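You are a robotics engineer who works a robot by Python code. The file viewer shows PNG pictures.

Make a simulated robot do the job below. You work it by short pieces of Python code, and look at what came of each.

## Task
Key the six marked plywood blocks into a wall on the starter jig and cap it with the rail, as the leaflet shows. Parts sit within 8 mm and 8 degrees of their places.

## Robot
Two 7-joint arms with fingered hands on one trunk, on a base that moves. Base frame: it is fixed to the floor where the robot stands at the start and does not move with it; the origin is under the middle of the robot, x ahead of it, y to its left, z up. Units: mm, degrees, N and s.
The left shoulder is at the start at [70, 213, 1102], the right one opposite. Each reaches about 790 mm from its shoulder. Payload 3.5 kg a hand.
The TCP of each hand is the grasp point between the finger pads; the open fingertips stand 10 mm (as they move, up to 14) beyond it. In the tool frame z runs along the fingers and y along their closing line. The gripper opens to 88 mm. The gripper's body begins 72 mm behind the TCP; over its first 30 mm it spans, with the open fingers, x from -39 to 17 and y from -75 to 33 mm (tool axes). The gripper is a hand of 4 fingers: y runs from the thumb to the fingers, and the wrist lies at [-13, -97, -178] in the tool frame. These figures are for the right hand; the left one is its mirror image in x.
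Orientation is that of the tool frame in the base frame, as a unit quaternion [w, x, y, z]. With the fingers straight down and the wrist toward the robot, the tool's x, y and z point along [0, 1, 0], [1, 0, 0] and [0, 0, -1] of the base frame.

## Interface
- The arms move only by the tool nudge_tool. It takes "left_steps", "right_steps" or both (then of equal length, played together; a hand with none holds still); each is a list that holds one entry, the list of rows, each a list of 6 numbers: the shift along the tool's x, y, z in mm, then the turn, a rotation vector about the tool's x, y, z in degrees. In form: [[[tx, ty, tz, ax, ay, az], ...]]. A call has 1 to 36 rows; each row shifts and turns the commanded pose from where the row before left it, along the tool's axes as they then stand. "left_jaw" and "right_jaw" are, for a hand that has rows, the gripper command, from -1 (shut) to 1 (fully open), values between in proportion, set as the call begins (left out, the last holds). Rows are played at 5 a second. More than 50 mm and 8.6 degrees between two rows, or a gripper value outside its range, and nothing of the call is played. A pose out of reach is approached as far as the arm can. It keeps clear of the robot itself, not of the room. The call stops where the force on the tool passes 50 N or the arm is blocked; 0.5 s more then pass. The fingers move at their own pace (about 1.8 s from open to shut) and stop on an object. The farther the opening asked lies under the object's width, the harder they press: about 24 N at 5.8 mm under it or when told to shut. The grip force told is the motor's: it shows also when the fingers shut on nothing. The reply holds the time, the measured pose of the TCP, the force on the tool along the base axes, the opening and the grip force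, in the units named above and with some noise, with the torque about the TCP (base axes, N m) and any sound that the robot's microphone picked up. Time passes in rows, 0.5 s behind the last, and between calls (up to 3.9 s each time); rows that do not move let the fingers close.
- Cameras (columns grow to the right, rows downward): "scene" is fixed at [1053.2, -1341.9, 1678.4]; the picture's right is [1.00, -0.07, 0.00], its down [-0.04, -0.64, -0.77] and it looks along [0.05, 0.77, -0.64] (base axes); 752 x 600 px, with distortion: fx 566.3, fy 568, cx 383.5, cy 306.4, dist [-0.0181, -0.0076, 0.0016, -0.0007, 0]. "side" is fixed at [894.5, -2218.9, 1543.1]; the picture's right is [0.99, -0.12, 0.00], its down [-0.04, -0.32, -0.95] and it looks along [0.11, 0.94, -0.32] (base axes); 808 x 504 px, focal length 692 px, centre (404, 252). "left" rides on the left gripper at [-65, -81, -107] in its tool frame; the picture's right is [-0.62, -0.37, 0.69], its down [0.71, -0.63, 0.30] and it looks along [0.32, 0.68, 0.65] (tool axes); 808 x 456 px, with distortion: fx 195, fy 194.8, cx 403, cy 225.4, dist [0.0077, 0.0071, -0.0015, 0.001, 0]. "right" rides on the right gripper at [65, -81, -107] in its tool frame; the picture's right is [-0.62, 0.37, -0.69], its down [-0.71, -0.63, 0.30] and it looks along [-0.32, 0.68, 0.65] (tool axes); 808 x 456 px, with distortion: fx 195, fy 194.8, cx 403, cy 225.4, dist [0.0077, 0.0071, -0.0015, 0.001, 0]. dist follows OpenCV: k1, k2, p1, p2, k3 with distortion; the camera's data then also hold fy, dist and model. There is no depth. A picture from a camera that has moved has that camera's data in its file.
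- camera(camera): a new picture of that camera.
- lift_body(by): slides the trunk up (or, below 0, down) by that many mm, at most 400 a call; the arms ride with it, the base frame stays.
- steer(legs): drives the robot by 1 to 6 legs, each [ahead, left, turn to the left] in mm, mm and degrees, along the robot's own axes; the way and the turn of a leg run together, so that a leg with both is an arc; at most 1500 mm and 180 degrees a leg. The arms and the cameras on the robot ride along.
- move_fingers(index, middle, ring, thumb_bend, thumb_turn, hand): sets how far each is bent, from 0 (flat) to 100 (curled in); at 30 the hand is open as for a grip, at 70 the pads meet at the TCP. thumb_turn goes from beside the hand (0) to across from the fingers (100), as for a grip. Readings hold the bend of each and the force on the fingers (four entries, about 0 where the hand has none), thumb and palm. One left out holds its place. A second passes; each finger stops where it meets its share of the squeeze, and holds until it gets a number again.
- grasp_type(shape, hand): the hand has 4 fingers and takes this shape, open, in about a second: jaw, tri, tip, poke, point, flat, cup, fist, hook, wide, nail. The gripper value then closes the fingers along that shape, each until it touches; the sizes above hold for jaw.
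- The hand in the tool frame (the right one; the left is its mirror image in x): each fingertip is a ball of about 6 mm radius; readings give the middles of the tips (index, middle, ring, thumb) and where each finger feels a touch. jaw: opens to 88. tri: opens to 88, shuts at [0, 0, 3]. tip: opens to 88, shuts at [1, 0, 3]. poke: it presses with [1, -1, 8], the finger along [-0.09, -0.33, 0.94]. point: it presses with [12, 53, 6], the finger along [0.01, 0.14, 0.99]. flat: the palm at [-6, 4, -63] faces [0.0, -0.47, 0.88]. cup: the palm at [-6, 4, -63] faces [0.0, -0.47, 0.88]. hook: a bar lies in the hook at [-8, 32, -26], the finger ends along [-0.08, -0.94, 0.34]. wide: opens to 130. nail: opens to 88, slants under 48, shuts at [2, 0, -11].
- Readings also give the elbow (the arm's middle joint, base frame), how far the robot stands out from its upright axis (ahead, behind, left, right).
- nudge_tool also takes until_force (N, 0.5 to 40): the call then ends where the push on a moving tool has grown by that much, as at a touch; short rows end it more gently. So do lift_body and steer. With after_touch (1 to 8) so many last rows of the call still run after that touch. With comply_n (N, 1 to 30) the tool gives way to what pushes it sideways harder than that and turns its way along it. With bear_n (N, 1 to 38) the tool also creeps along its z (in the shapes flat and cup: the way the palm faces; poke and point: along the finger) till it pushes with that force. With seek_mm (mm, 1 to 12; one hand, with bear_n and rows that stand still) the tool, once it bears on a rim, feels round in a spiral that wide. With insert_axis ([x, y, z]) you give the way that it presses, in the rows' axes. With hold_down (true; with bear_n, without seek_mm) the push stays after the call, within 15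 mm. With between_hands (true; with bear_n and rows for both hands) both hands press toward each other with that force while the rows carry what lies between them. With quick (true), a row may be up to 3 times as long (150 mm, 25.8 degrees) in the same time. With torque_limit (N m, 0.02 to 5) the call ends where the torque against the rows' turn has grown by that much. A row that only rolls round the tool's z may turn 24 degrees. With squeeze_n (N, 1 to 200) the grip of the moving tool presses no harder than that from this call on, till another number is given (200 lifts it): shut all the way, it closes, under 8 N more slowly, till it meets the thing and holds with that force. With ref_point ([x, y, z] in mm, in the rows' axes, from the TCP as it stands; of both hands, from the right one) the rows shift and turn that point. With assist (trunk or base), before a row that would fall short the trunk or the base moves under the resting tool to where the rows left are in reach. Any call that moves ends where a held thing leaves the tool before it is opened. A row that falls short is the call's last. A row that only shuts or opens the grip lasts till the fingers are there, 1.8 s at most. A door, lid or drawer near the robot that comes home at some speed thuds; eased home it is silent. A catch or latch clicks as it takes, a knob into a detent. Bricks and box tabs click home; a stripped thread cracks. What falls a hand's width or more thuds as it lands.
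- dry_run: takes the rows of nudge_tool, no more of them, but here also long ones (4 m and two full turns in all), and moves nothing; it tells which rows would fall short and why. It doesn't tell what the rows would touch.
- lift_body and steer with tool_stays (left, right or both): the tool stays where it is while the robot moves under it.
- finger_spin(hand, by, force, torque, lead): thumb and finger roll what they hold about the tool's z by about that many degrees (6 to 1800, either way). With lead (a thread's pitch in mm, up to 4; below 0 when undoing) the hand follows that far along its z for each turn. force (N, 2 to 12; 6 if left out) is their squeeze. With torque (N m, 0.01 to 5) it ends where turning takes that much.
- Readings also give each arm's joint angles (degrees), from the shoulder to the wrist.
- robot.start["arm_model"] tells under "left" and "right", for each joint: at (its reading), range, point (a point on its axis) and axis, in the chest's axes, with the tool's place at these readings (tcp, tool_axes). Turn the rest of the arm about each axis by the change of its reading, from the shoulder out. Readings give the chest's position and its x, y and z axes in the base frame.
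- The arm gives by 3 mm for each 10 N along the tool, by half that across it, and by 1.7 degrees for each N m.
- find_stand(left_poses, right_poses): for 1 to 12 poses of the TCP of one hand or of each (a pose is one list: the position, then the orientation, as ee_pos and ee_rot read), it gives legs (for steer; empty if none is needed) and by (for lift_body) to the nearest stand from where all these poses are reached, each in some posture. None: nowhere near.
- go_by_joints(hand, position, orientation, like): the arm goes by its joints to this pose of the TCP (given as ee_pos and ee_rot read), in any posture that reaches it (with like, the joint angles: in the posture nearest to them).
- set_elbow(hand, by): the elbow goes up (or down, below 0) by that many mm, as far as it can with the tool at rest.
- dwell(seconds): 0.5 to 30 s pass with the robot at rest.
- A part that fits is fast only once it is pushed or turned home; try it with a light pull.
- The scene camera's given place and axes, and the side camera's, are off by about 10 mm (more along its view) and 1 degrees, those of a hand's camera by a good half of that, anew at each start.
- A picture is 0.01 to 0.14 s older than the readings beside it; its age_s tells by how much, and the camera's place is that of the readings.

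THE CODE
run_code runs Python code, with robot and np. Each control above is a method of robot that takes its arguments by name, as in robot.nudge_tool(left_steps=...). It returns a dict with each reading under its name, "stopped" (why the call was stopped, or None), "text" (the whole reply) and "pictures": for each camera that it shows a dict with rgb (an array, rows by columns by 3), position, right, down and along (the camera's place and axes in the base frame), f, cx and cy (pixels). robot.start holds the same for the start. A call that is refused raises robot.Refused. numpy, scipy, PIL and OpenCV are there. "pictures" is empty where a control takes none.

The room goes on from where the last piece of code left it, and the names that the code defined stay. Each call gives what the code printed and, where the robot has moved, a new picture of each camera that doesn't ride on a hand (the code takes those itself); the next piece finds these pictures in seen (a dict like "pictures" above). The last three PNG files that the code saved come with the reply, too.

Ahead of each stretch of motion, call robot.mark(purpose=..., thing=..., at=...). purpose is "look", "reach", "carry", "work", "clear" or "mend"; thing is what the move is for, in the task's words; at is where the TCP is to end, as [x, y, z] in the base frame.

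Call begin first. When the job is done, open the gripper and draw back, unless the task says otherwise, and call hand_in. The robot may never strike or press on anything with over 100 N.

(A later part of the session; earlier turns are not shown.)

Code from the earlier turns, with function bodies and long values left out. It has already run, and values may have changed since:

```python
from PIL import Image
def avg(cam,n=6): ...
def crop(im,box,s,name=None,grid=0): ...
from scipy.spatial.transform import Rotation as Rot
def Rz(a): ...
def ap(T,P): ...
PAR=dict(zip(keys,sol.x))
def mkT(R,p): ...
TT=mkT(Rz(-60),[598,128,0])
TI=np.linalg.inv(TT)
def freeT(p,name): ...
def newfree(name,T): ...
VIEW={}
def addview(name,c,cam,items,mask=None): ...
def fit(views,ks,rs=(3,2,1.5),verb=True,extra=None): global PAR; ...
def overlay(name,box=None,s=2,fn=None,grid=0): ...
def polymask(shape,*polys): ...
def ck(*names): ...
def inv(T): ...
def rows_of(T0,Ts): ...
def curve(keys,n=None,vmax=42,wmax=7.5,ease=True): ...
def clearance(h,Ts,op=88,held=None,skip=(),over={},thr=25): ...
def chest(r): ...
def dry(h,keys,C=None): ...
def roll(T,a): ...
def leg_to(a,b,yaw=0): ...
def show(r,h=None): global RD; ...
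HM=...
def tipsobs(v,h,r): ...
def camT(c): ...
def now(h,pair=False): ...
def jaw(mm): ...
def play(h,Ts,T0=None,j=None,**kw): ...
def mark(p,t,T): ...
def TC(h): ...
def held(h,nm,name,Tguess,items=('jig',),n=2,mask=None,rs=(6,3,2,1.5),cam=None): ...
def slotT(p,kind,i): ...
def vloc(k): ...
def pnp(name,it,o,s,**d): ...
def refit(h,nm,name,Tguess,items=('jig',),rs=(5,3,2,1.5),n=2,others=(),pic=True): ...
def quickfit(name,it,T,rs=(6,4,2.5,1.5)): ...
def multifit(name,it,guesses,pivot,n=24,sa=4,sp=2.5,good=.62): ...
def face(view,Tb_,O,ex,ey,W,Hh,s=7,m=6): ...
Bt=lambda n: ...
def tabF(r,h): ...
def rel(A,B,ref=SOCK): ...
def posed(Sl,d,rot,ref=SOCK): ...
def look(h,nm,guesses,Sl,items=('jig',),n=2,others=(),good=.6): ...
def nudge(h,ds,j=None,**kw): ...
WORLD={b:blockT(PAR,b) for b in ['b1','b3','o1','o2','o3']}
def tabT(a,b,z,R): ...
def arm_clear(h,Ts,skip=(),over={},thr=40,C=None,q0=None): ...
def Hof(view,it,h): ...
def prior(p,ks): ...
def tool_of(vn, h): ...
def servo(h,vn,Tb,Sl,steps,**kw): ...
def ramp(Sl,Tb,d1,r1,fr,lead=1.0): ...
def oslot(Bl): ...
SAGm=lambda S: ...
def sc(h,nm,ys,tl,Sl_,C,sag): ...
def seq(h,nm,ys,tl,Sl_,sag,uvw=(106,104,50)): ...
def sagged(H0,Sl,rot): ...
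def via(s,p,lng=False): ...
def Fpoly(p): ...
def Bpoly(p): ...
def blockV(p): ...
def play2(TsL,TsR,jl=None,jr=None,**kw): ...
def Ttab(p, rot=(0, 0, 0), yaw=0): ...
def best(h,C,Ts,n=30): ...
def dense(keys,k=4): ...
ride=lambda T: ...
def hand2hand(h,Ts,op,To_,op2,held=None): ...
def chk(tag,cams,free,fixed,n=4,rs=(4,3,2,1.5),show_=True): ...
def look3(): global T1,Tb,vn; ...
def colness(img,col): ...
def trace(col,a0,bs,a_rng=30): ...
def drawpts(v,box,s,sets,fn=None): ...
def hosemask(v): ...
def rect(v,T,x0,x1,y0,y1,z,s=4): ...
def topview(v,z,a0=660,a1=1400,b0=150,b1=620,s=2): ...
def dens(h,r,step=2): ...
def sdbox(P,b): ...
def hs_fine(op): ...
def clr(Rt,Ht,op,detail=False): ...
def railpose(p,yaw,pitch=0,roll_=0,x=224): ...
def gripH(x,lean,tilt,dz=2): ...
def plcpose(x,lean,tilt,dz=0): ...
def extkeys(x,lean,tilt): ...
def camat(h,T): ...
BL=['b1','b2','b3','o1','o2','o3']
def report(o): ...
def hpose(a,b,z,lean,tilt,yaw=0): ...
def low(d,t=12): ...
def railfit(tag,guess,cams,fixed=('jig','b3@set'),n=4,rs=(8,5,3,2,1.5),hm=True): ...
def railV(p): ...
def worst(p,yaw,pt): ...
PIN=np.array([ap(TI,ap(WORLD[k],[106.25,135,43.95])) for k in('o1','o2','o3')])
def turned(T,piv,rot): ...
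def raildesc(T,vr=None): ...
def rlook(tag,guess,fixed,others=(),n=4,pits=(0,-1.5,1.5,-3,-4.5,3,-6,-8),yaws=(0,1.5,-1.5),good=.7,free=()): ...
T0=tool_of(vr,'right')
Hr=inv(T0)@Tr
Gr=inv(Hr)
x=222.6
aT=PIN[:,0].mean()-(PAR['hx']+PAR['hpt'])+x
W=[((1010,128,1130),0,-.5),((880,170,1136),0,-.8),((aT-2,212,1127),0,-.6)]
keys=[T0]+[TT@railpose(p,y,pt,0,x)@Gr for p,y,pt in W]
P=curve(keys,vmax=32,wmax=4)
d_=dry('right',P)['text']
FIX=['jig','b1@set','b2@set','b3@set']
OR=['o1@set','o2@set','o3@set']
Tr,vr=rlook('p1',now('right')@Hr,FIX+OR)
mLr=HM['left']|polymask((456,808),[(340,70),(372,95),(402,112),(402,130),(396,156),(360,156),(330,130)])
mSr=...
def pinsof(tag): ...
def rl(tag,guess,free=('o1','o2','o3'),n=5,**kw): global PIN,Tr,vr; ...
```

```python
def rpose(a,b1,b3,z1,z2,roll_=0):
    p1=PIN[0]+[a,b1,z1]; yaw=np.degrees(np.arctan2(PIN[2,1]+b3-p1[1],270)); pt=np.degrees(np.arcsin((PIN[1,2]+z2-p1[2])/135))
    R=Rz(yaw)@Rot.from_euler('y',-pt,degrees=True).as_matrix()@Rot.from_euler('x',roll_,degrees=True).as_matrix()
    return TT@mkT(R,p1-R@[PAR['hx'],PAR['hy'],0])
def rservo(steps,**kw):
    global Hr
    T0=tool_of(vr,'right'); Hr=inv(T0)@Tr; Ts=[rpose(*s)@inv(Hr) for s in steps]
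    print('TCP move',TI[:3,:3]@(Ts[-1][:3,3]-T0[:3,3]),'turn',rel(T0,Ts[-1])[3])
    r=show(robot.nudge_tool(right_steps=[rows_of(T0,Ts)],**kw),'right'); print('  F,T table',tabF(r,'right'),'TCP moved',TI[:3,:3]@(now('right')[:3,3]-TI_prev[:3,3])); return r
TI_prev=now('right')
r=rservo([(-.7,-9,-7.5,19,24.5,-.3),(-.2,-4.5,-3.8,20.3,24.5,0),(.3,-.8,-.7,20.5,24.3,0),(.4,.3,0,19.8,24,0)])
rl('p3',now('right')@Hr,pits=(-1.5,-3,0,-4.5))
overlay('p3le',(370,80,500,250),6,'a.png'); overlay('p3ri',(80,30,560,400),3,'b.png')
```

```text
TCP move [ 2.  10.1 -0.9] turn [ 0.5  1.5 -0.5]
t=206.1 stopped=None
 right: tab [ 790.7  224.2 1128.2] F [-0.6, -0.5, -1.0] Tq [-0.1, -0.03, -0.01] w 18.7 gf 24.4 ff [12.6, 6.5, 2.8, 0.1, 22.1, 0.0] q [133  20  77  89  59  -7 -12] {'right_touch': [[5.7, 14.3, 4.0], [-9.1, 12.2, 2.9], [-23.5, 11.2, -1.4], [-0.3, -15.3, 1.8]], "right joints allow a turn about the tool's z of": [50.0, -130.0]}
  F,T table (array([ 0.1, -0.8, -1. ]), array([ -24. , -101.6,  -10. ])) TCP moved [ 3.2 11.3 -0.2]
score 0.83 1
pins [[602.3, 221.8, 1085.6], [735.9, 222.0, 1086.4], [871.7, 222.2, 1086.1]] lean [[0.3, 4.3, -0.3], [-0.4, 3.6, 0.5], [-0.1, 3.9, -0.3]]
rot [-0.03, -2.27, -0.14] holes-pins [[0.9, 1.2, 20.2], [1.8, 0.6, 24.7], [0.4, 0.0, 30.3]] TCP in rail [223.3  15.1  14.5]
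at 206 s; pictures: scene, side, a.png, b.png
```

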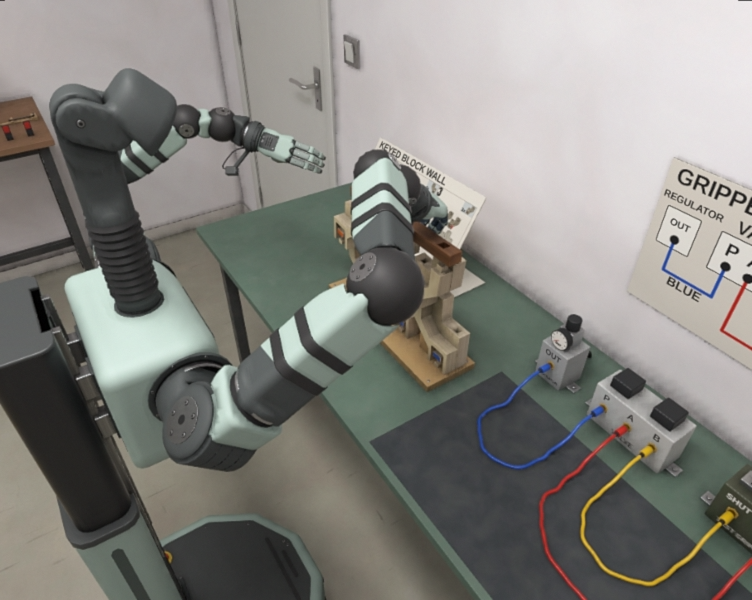

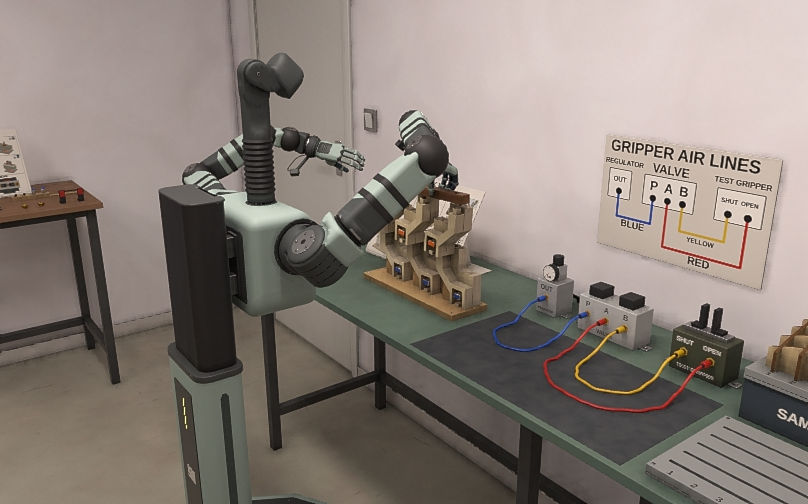

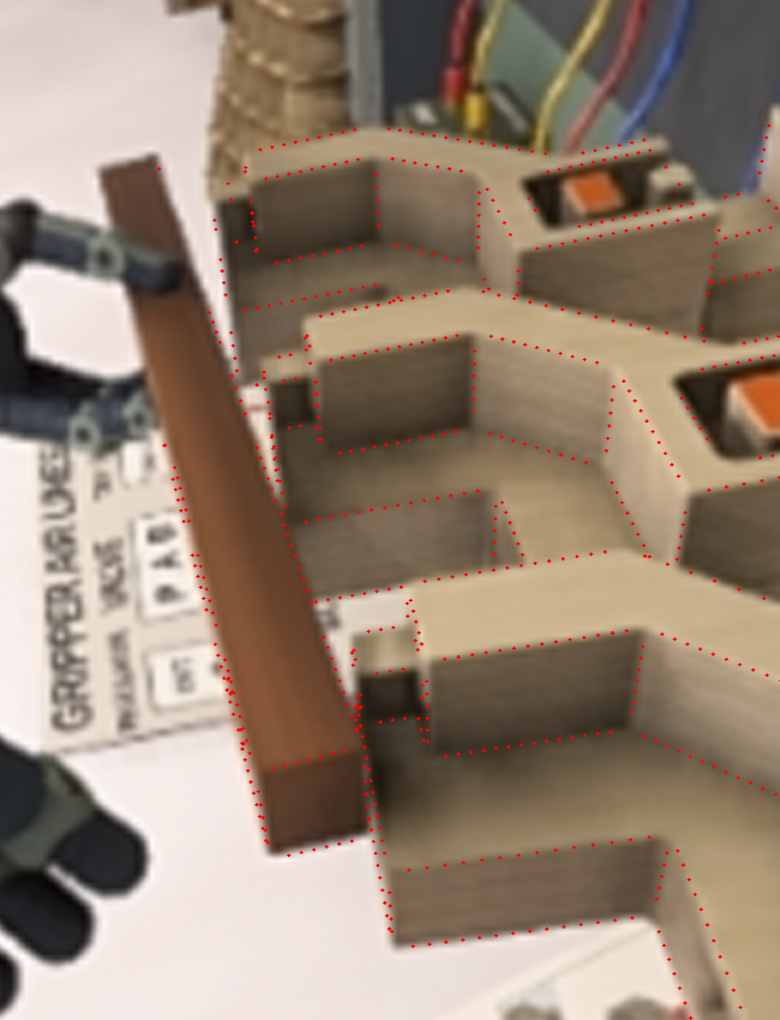

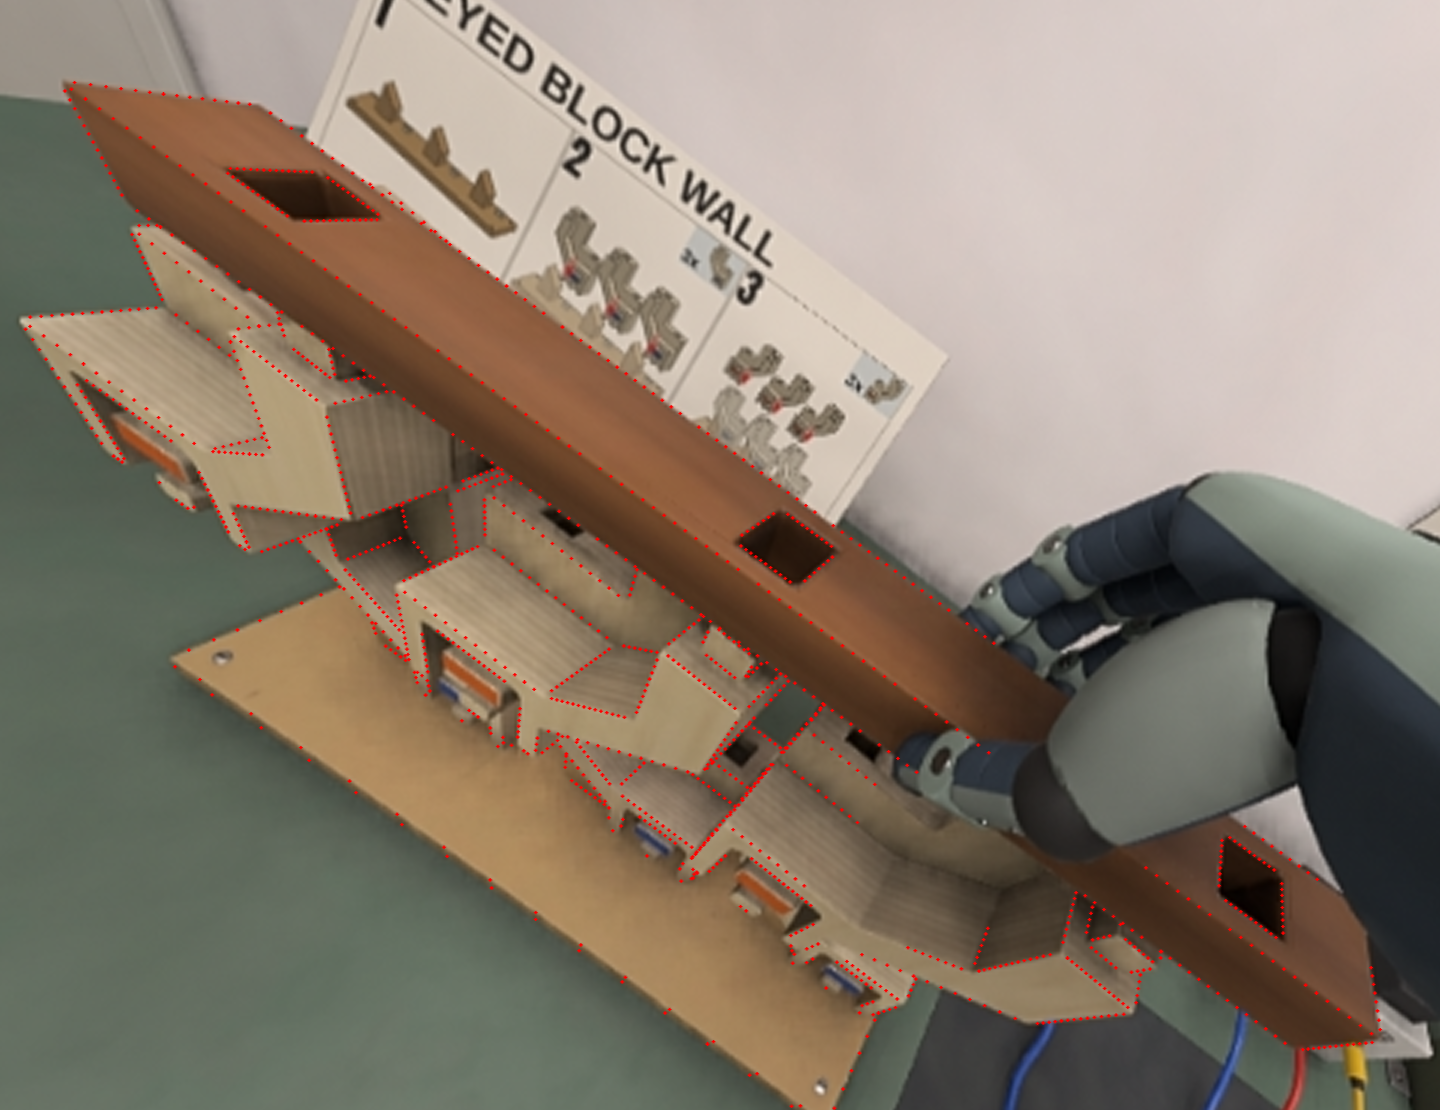

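```python
TI_prev=now('right')
r=rservo([(.5,0,-.1,19.6,24.1,0),(.3,-.3,-.1,18,22.5,0),(.3,-.3,-.1,16.3,20.8,0)])
rl('p4',now('right')@Hr,pits=(0,-1.5,-3))
```

```text
TCP move [-0.6 -0.5 -4. ] turn [0.  0.  0.3]
t=207.2 stopped=None
 right: tab [ 791.7  222.8 1124.2] F [0.1, 0.2, -1.1] Tq [-0.06, -0.06, 0.05] w 18.7 gf 24.1 ff [12.5, 6.5, 2.8, 0.0, 21.9, 0.0] q [132  20  77  89  59  -6 -12] {'right_touch': [[5.9, 13.6, 4.1], [-9.1, 11.9, 2.5], [-23.5, 10.8, -1.1], [-0.2, -16.3, 2.0]], "right joints allow a turn about the tool's z of": [50.0, -130.0]}
  F,T table (array([-0.1,  0.2, -1.1]), array([ 22., -82.,  50.])) TCP moved [-1.5 -1.4 -5.2]
score 0.83 1
pins [[602.5, 221.8, 1085.5], [735.7, 222.0, 1086.5], [871.6, 222.3, 1085.9]] lean [[0.3, 4.4, -0.3], [-0.3, 3.6, 0.5], [-0.1, 4.1, -0.2]]
rot [-0.06, -2.38, -0.03] holes-pins [[0.1, 0.3, 16.0], [1.3, 0.0, 20.6], [-0.2, -0.3, 26.7]] TCP in rail [223.3  15.1  14.5]
at 207 s; pictures: scene, side
```

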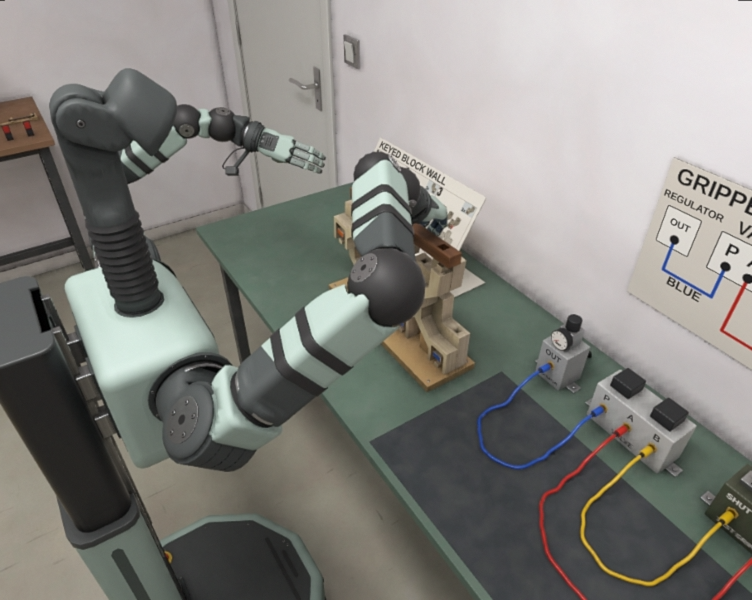

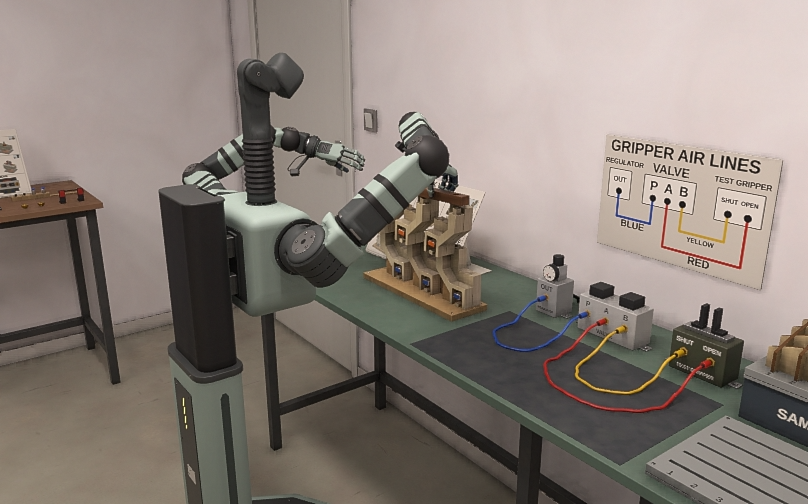

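```python
TI_prev=now('right')
r=rservo([(.5,0,-.1,14.6,19.2,0),(.6,0,0,12.8,17.4,0),(.6,0,0,11.2,15.8,0)])
rl('p5',now('right')@Hr,pits=(0,1.5,-1.5))
```

```text
TCP move [ 0.5  0.1 -4.9] turn [0.1 0.  0.1]
t=208.1 stopped=None
 right: tab [ 790.   223.5 1119.7] F [0.0, -1.4, -1.2] Tq [-0.06, -0.01, 0.05] w 18.4 gf 24.3 ff [12.6, 6.4, 3.0, 0.0, 22.3, 0.0] q [132  21  77  90  58  -6 -11] {'right_touch': [[6.8, 13.6, 4.7], [-8.5, 12.0, 2.6], [-22.7, 11.7, -1.4], [0.9, -16.3, 2.5]], "right joints allow a turn about the tool's z of": [60.0, -130.0]}
  F,T table (array([ 1.2, -0.7, -1.2]), array([-21.3, -57. ,  50. ])) TCP moved [-0.2  0.6 -3.8]
score 0.83 1
pins [[602.1, 221.9, 1085.8], [737.2, 221.9, 1085.6], [871.6, 222.3, 1086.1]] lean [[0.3, 4.2, -0.3], [-0.4, 4.4, 0.2], [-0.2, 4.0, -0.3]]
rot [0.09, -1.26, 0.23] holes-pins [[0.1, -0.2, 14.9], [-0.5, 0.3, 18.0], [-0.3, 0.5, 20.5]] TCP in rail [223.2  15.1  14.5]
at 208 s; pictures: scene, side
```

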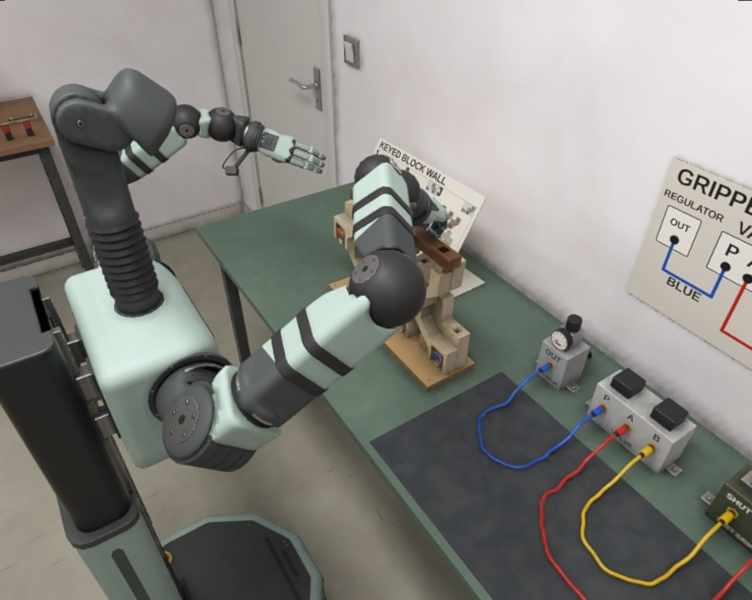

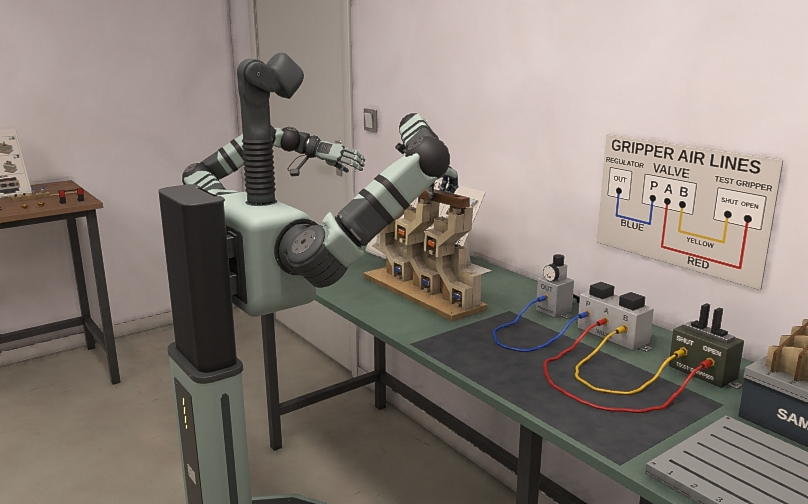

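```python
TI_prev=now('right')
mark('mend','rail',rpose(0,0,0,0,0)@inv(Hr))
r=rservo([(.4,-.2,.3,17.6,20.7,0),(.7,-.6,-.6,18,21.1,0),(.8,-.7,-.8,17,20.1,0),(.8,-.7,-.8,15,18.1,0),(.8,-.7,-.8,13.6,16.7,0)])
rl('p6',now('right')@Hr,pits=(0,-1.5,1.5))
```

```text
TCP move [ 0.7 -1.  -1.3] turn [-0.1  0.  -0.2]
t=209.4 stopped=None
 right: tab [ 792.7  222.  1118.2] F [0.0, -0.4, -0.8] Tq [-0.07, -0.04, 0.0] w 18.4 gf 24.4 ff [12.7, 6.6, 2.8, 0.0, 22.0, 0.0] q [132  21  77  91  58  -5 -11] {'right_touch': [[6.7, 14.0, 4.5], [-8.7, 12.1, 3.2], [-23.1, 10.1, -1.8], [-0.2, -15.9, 2.3]], "right joints allow a turn about the tool's z of": [60.0, -130.0]}
  F,T table (array([ 0.3, -0.2, -0.8]), array([ -0.4, -80.6,   0. ])) TCP moved [ 1.8 -2.1 -1.2]
score 0.81 1
pins [[602.3, 221.7, 1085.7], [737.0, 221.6, 1085.8], [871.6, 222.2, 1086.0]] lean [[0.3, 4.3, -0.3], [-0.3, 4.3, 0.1], [-0.1, 4.1, -0.2]]
rot [0.2, -2.51, -0.13] holes-pins [[1.6, 0.0, 9.1], [1.4, -0.2, 14.9], [1.2, -1.1, 20.6]] TCP in rail [223.2  15.   14.6]
at 209 s; pictures: scene, side
```

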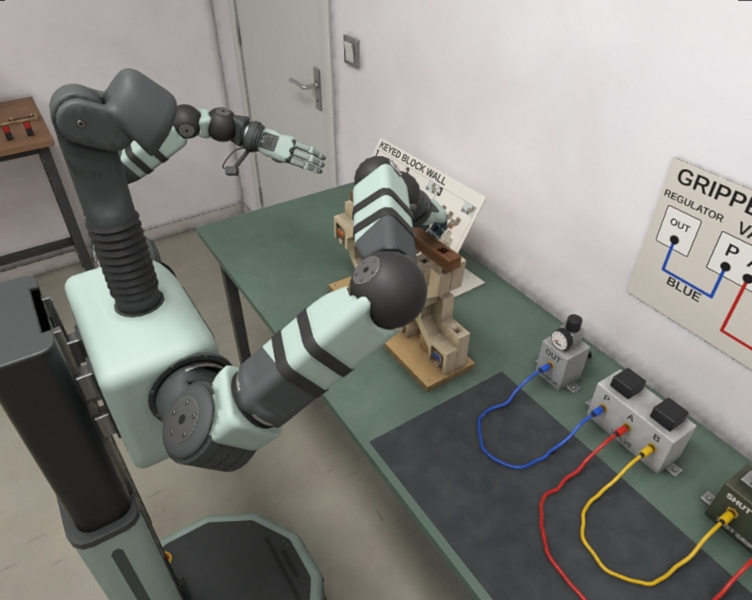

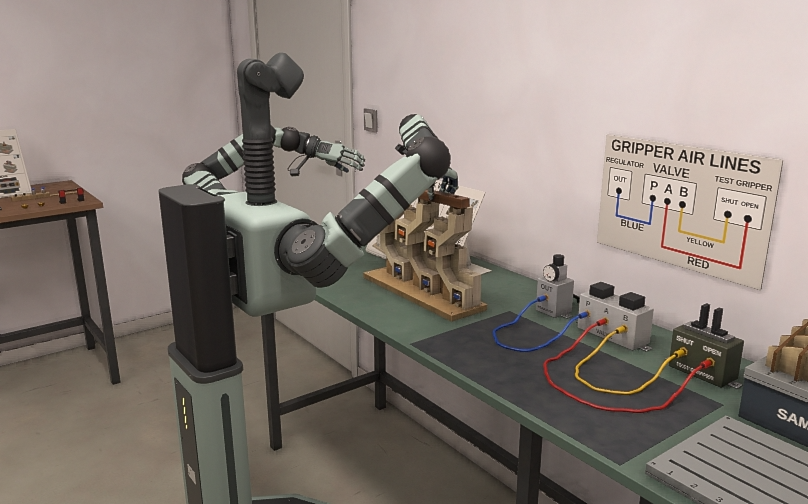

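```python
TI_prev=now('right')
mark('carry','rail',rpose(0,0,0,0,0)@inv(Hr))
r=rservo([(1.3,-.1,-1,7.6,13.4,0),(1.1,-.1,-.9,5.9,11.6,0),(1.0,-.1,-.7,4.5,10.2,0)])
rl('p7',now('right')@Hr,pits=(0,1.5,-1.5))
```

```text
TCP move [-0.6  0.3 -4.8] turn [-0.2  0.1  0.1]
t=210.4 stopped=None
 right: tab [ 791.6  221.7 1112.6] F [0.1, -0.7, -0.7] Tq [-0.07, -0.04, 0.03] w 18.4 gf 24.1 ff [12.5, 6.1, 2.7, 0.0, 21.4, 0.1] q [132  21  76  91  58  -5 -11] {'right_touch': [[5.3, 13.5, 3.4], [-9.5, 11.7, 2.9], [-23.1, 10.9, -1.3], [0.2, -16.7, 1.5]], "right joints allow a turn about the tool's z of": [60.0, -130.0]}
  F,T table (array([ 0.7, -0.3, -0.7]), array([ -0.4, -80.6,  30. ])) TCP moved [ 1.   0.9 -5.6]
score 0.78 1
pins [[602.7, 221.8, 1085.5], [737.1, 221.8, 1085.8], [871.7, 222.2, 1086.1]] lean [[0.3, 4.5, -0.3], [-0.4, 4.3, 0.1], [-0.1, 4.0, -0.2]]
rot [0.0, -2.52, -0.1] holes-pins [[0.8, 0.0, 4.4], [0.8, -0.2, 10.0], [0.6, -0.8, 15.6]] TCP in rail [223.4  15.1  14.5]
at 210 s; pictures: scene, side
```

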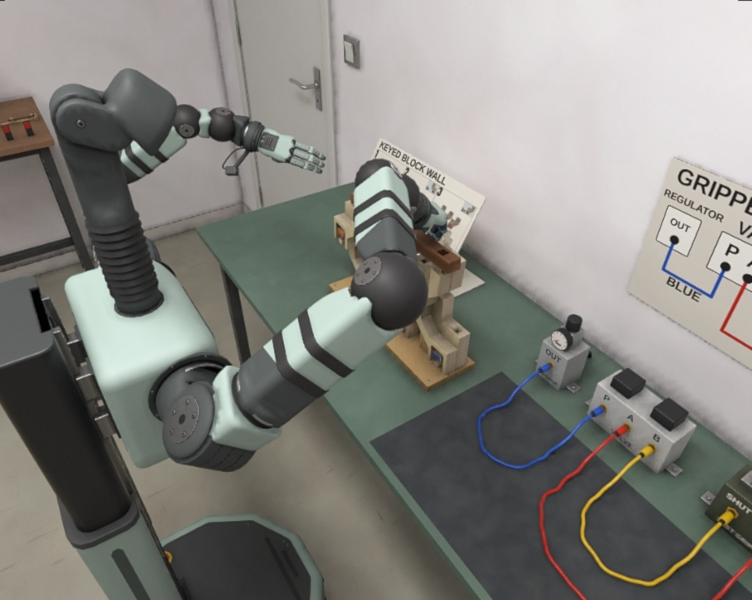

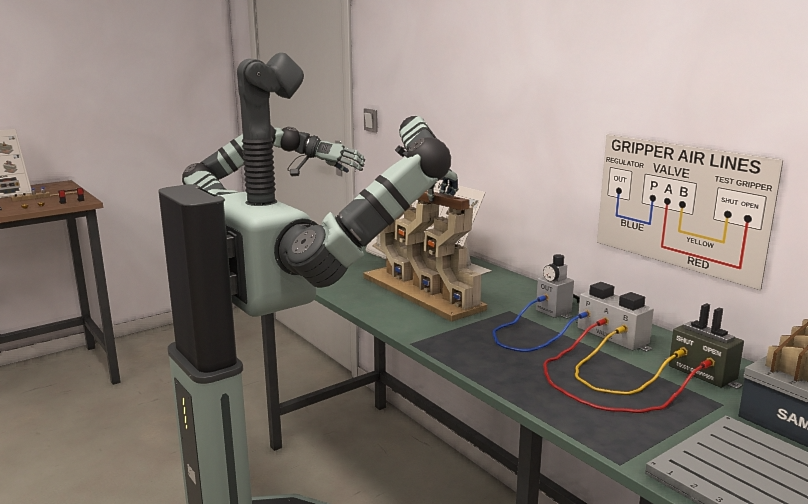

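```python
TI_prev=now('right')
r=rservo([(1.0,0,-.2,4.2,9.6,0),(1.0,0,-.1,3.8,8.3,0),(1.0,0,-.1,3.4,6.8,0),(.9,0,-.1,3.2,5.6,0)])
rl('p8',now('right')@Hr,pits=(0,1.5,-1.5))
```

```text
TCP move [ 0.6  0.5 -5.7] turn [-0.   1.4  0.2]
t=211.5 stopped=None
 right: tab [ 792.8  222.7 1106.6] F [-0.1, -0.2, -1.6] Tq [-0.09, -0.05, 0.0] w 18.4 gf 24.8 ff [12.8, 5.9, 2.7, 0.1, 21.3, 0.1] q [130  22  77  92  57  -4 -11] {'right_touch': [[5.8, 13.9, 4.2], [-8.8, 12.1, 3.4], [-23.2, 9.9, -0.4], [0.8, -16.3, 2.0]], "right joints allow a turn about the tool's z of": [60.0, -130.0]}
  F,T table (array([ 0.1, -0.2, -1.6]), array([  -1.7, -102.9,    0. ])) TCP moved [-1.4 -0.1 -4.9]
score 0.82 1
pins [[602.6, 221.7, 1085.5], [736.7, 221.8, 1085.9], [872.2, 222.3, 1085.6]] lean [[0.3, 4.5, -0.4], [-0.3, 4.2, 0.1], [-0.1, 4.6, 0.0]]
rot [-0.46, -1.57, -0.17] holes-pins [[0.7, -0.0, 2.1], [1.2, -0.5, 5.4], [0.2, -1.4, 9.5]] TCP in rail [223.4  15.1  14.5]
at 212 s; pictures: scene, side
```

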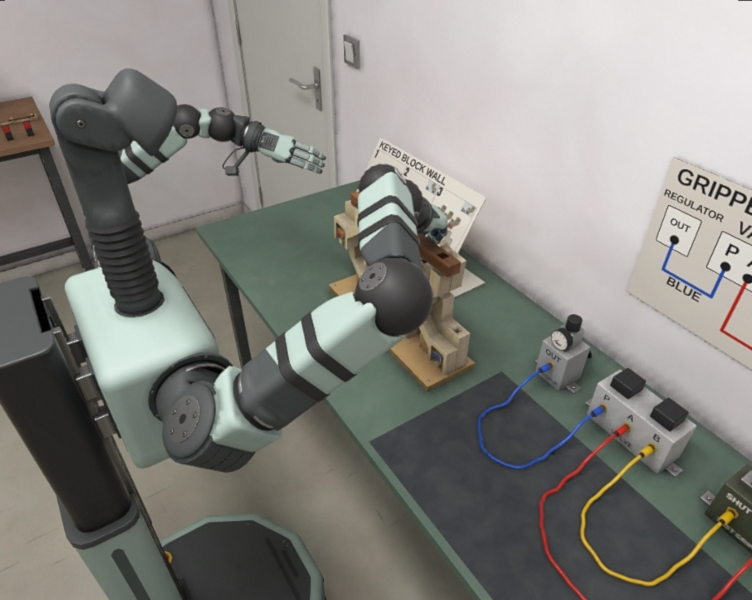

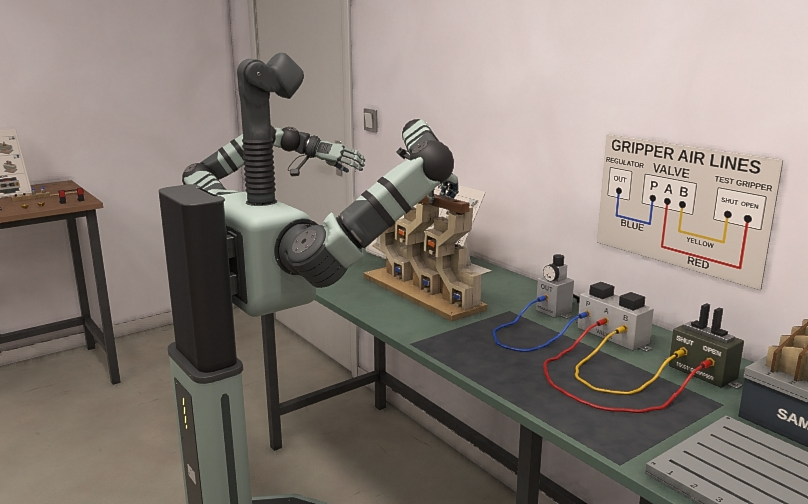

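```python
NOM=[oslot(slotT(PAR,'b',i)) for i in range(3)]; PN=np.array([ap(TI,ap(N,[106.25,135,43.95])) for N in NOM])+[0,-.7,.9]; print(PN)
def rabs(a,b,z,pt=0,yaw=0,roll_=0):
    """rail with its middle hole (a,b,z) off the nominal middle pin"""
    R=Rz(yaw)@Rot.from_euler('y',-pt,degrees=True).as_matrix()@Rot.from_euler('x',roll_,degrees=True).as_matrix()
    return TT@mkT(R,PN[1]+[a,b,z]-R@[PAR['hx']+PAR['hpt'],PAR['hy'],0])
def roff(T): Tt=TI@T; return (ap(Tt,[PAR['hx']+PAR['hpt'],PAR['hy'],0])-PN[1]).round(1), np.degrees(Rot.from_matrix(Tt[:3,:3]).as_rotvec()).round(2)
def rservo2(steps,**kw):
    global Hr
    T0=tool_of(vr,'right'); Hr=inv(T0)@Tr; Ts=[rabs(*s)@inv(Hr) for s in steps]; Tp=now('right')
    print('TCP move',TI[:3,:3]@(Ts[-1][:3,3]-T0[:3,3]),'turn',rel(T0,Ts[-1])[3])
    r=show(robot.nudge_tool(right_steps=[rows_of(T0,Ts)],**kw),'right'); print('  F,T table',tabF(r,'right'),'TCP moved',TI[:3,:3]@(now('right')[:3,3]-Tp[:3,3])); return r
def wall(tag,railg,leans=(0,1,2,3,4,-1,-2,-3,-4),n=5,use_right=True,mL=None,mS_=None):
    """measure rail and all six blocks"""
    global Tr,vr,PIN
    mL=mLr if mL is None else mL; mS_=mSr if mS_ is None else mS_
    if use_right: Tr,vr=rlook(tag,railg,FIX,n=n,pits=(0,1.5,-1.5,3,-3))
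    else: newfree('rail@'+tag,railg); Tr=railg
    it='rail@'+tag; vl=tag+'le'; addview(vl,avg('left',n),'L0',[it]+FIX,mL); fit([vl],ck(vl+':'),rs=(2,1.5),verb=False)
    da=roff(Tr)[0][0]
    for i,k in enumerate(('o1','o2','o3')):
        S=oslot(WORLD['b'+k[1]]); th=np.clip((da+(1.2 if da<7 else -.6))/2.4,-5,4.4)
        newfree(k+'@'+tag,posed(S,(-.5,-.7,.24*abs(th)+.3),(0,th,0))); newfree('b'+k[1]+'@'+tag,WORLD['b'+k[1]])
    its=[it,'jig']+[k+'@'+tag for k in BL]; vs=[vl,tag+'sc']; VIEW[vl]['items']=its; addview(tag+'sc',avg('scene',n),'S0',its,mS_); kk=ck(it+'.',vl+':',*[k+'@'+tag+'.' for k in BL])
    if use_right: VIEW[vr]['items']=its; vs.append(vr); kk+=ck(vr+':')
    fit(vs,kk,rs=(4,3,2,1.5),verb=False); Tr=freeT(PAR,it); out={k:freeT(PAR,k+'@'+tag) for k in BL}; cen=np.array([60,70,29.])
    for i in range(3):
        b_,o_=out[f'b{i+1}'],out[f'o{i+1}']; q=rel(slotT(PAR,'b',i),b_,cen); q2=rel(NOM[i],o_,cen); q3=rel(oslot(b_),o_)
        print(f'b{i+1}',q[1].round(1),q[3].round(1),f'| o{i+1}',q2[1].round(1),q2[3].round(1),'foot on pin',q3[1].round(1))
    PIN=np.array([ap(TI,ap(out[k],[106.25,135,43.95])) for k in('o1','o2','o3')]); print('rail off',roff(Tr)); raildesc(Tr,vr if use_right else None); return out
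print(roff(Tr))
mark('work','rail',rabs(-1.5,0,2)@inv(Hr))
r=rservo2([(8.3,-.4,1,1.3),(6,-.3,1.3,.9),(3.3,-.2,1.6,.5),(.6,-.1,2,.2),(-1.5,0,2.3,0),(-1.5,0,2.3,0),(-1.5,0,2.3,0)],until_force=10)
out=wall('q1',now('right')@Hr)
overlay('q1le',(390,50,720,290),4,'a.png')
```

```text
[[ 593.4  221.8 1090.4]
 [ 728.3  222.2 1090.4]
 [ 863.2  222.7 1090.4]]
(array([ 9.6, -0.9,  0.9]), array([-0.5, -1.6, -0.2]))
TCP move [-10.7   1.   -0.1] turn [0.5 1.6 0.2]
t=213.1 stopped=None
 right: tab [ 782.2  223.6 1107.5] F [-0.3, -0.5, -1.6] Tq [-0.05, -0.03, 0.02] w 18.4 gf 24.0 ff [12.6, 5.9, 2.7, 0.0, 21.8, 0.0] q [130  22  77  92  55  -3 -10] {'left_mean force': [0.57, -0.07, 0.05], 'right_mean force': [0.25, -1.61, -0.41], 'right_touch': [[6.3, 13.2, 3.7], [-8.8, 11.5, 2.7], [-22.8, 9.6, -1.3], [0.6, -15.9, 1.9]], "right joints allow a turn about the tool's z of": [60.0, -130.0]}
  F,T table (array([ 1.5, -0.6, -0.4]), array([  1. , -58.3,  20. ])) TCP moved [-9.3  1.1  0.2]
score 0.82 1
b1 [0.1 0.  0.7] [-0.4 -0.2  0.3] | o1 [-0.1 -0.7  0.7] [-0.1  0.4 -0.2] foot on pin [-0.5 -1.   0.2]
b2 [ 0.1 -0.5  0.5] [-0.2 -0.1  0.1] | o2 [-0.4 -1.   0.7] [-0.2  0.2 -0. ] foot on pin [-0.7 -0.9  0.3]
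b3 [-0.2 -0.2  0.7] [-0.1 -0.3  0.1] | o3 [-0.4 -0.9  0.6] [-0.2  0.4 -0.5] foot on pin [-0.3 -0.6  0.3]
rail off (array([-0.6, -0.3,  2.1]), array([ 0.1, -0.1,  0.1]))
rot [0.06, -0.12, 0.08] holes-pins [[-0.6, 0.1, 2.3], [-0.4, -0.1, 2.4], [-0.9, -0.1, 2.9]] TCP in rail [223.3  15.2  14.4]
at 213 s; pictures: scene, side, a.png
```

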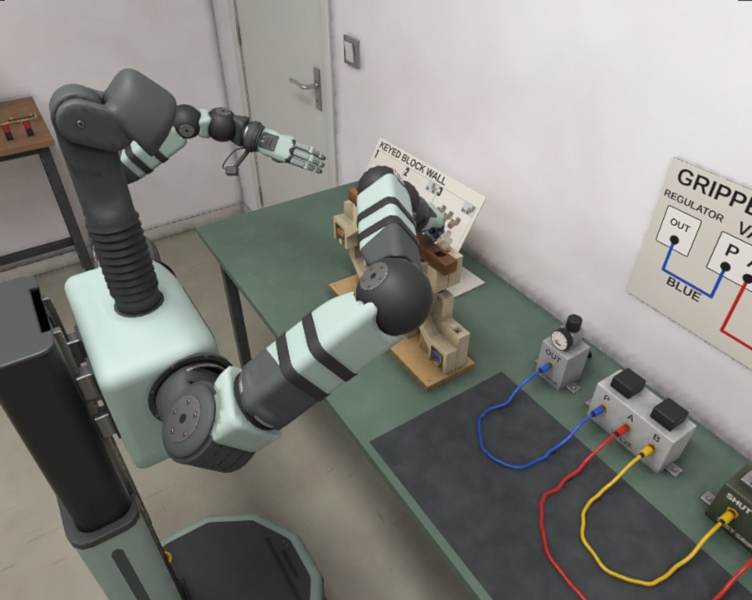

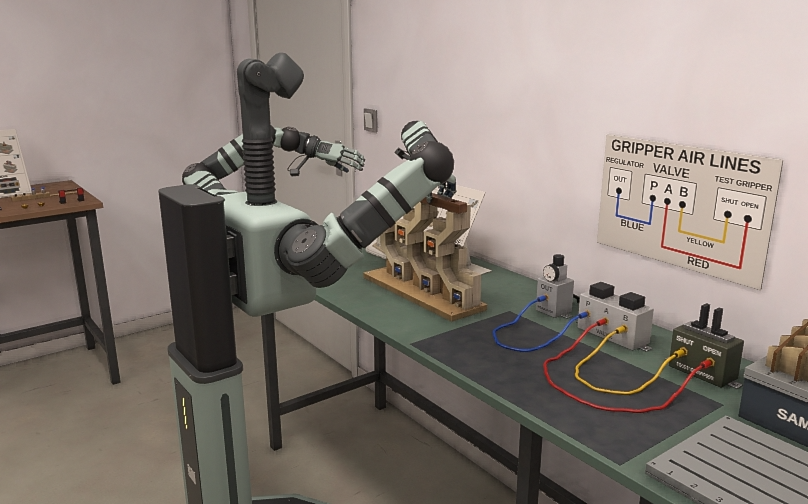

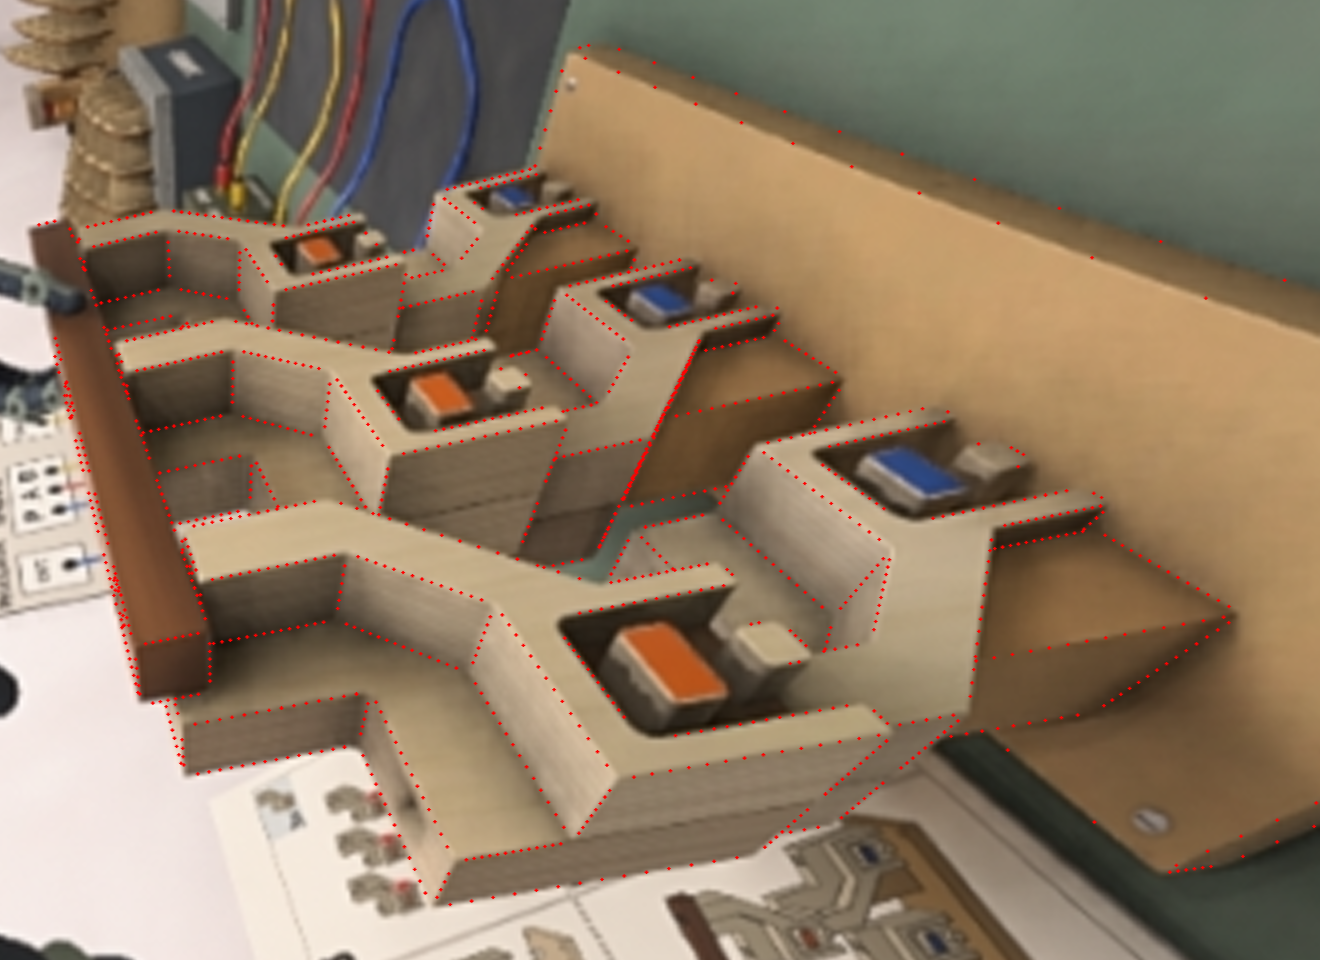

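```python
r=rservo2([(-1.8,-.2,3,0),(-3.2,-.2,4,0),(-4.6,-.2,5,0),(-4.6,-.2,5,0),(-4.6,-.2,5,0)],until_force=10)
out=wall('q2',now('right')@Hr)
```

```text
TCP move [-3.9  0.   2.8] turn [-0.1  0.1 -0.1]
t=214.5 stopped=None
 right: tab [ 779.6  223.8 1109.9] F [0.6, -3.3, -1.4] Tq [-0.06, -0.05, 0.0] w 18.6 gf 24.1 ff [12.9, 6.3, 2.7, 0.1, 22.9, 0.1] q [130  21  77  92  55  -3  -9] {'left_mean force': [0.11, 0.11, -0.09], 'right_mean force': [1.13, -2.97, -1.85], 'right_touch': [[5.5, 13.8, 4.0], [-9.5, 11.8, 3.5], [-23.8, 10.6, 0.0], [0.5, -16.3, 1.6]], "right joints allow a turn about the tool's z of": [60.0, -130.0]}
  F,T table (array([ 3.1, -0.5, -1.9]), array([ 13.3, -77. ,   0. ])) TCP moved [-3.1  2.   1.9]
score 0.82 1
b1 [0.  0.  0.8] [-0.3 -0.3  0.2] | o1 [-1.3 -0.7  1. ] [-0.2 -0.6 -0.3] foot on pin [-0.3 -0.9 -0. ]
b2 [ 0.1 -0.5  0.6] [-0.2 -0.1  0.2] | o2 [-1.5 -0.9  1.2] [-0.2 -0.8  0. ] foot on pin [-0.5 -0.7  0.2]
b3 [-0.2 -0.2  0.8] [ 0.  -0.3 -0.1] | o3 [-1.6 -0.6  1. ] [-0.2 -0.7 -0.2] foot on pin [-0.2 -0.5  0. ]
rail off (array([-3. ,  0.2,  4. ]), array([-0. , -0.5,  0.3]))
rot [-0.0, -0.54, 0.27] holes-pins [[-0.7, 0.1, 2.2], [-0.6, 0.2, 3.0], [-0.9, 0.1, 4.5]] TCP in rail [222.9  15.1  14.6]
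at 215 s; pictures: scene, side
```

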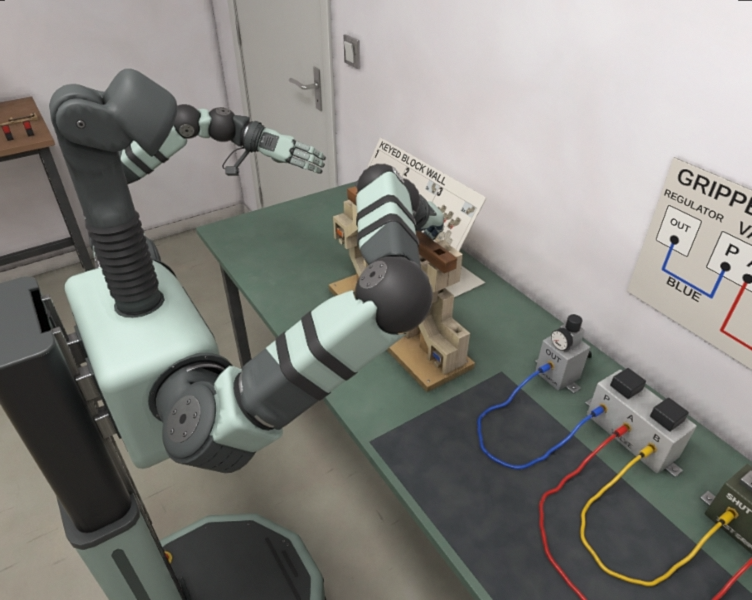

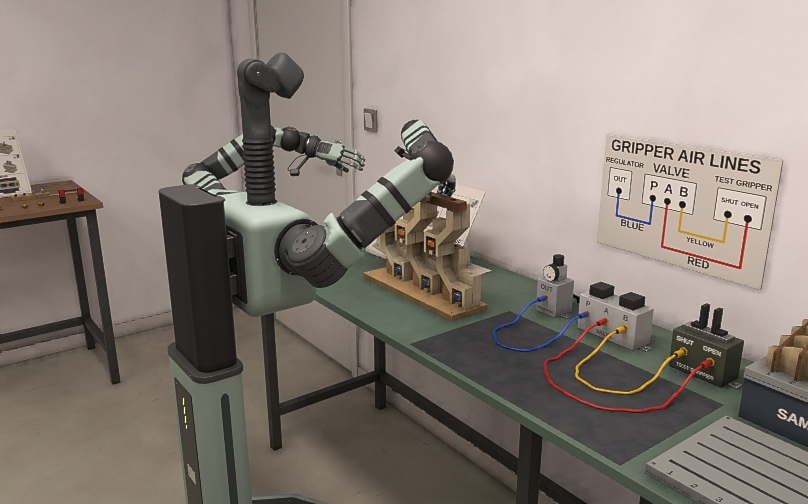

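```python
r=rservo2([(-4.6,0,5,.2),(-6.4,0,6.2,0),(-8.2,0,7.3,-.1),(-9.8,0,8.3,-.2),(-9.8,0,8.3,-.2),(-9.8,0,8.3,-.2)],until_force=10)
out=wall('q3',now('right')@Hr)
```

```text
TCP move [-6.6 -0.4  3.6] turn [ 0.   0.7 -0.3]
t=215.9 stopped=None
 right: tab [ 774.2  223.2 1113.3] F [1.7, -5.0, -0.4] Tq [-0.08, -0.04, 0.03] w 18.7 gf 23.6 ff [13.5, 6.3, 3.8, 0.1, 24.4, 0.0] q [130  20  77  91  56  -3  -8] {'left_mean force': [-0.04, -0.21, -0.23], 'right_mean force': [2.1, -4.57, -0.44], 'right_touch': [[4.7, 13.1, 2.6], [-9.4, 12.0, 2.8], [-23.0, 10.8, 0.4], [-0.3, -15.7, 3.5]], "right joints allow a turn about the tool's z of": [60.0, -130.0]}
  F,T table (array([ 5. , -0.5, -0.4]), array([ -5.4, -89.3,  30. ])) TCP moved [-6.  -1.6  4.7]
score 0.83 1
b1 [-0.  -0.1  0.9] [-0.3 -0.3  0.3] | o1 [-3.7 -1.   2.7] [-0.  -2.8 -0.3] foot on pin [ 0.1 -1.   0.7]
b2 [ 0.2 -0.5  0.7] [-0.1 -0.2  0.1] | o2 [-4.  -1.2  2.8] [-0.1 -2.9 -0.1] foot on pin [-0.3 -1.   0.7]
b3 [-0.1 -0.3  0.9] [ 0.  -0.2  0. ] | o3 [-3.9 -1.   2.6] [-0.1 -2.7 -0.4] foot on pin [-0.2 -0.5  0.5]
rail off (array([-8.1, -0.5,  7.7]), array([ 0.4, -0.5,  0.2]))
rot [0.41, -0.54, 0.17] holes-pins [[-0.7, 0.1, 2.4], [-0.7, -0.0, 3.5], [-1.3, -0.1, 5.1]] TCP in rail [222.1  15.2  14.7]
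at 216 s; pictures: scene, side
```

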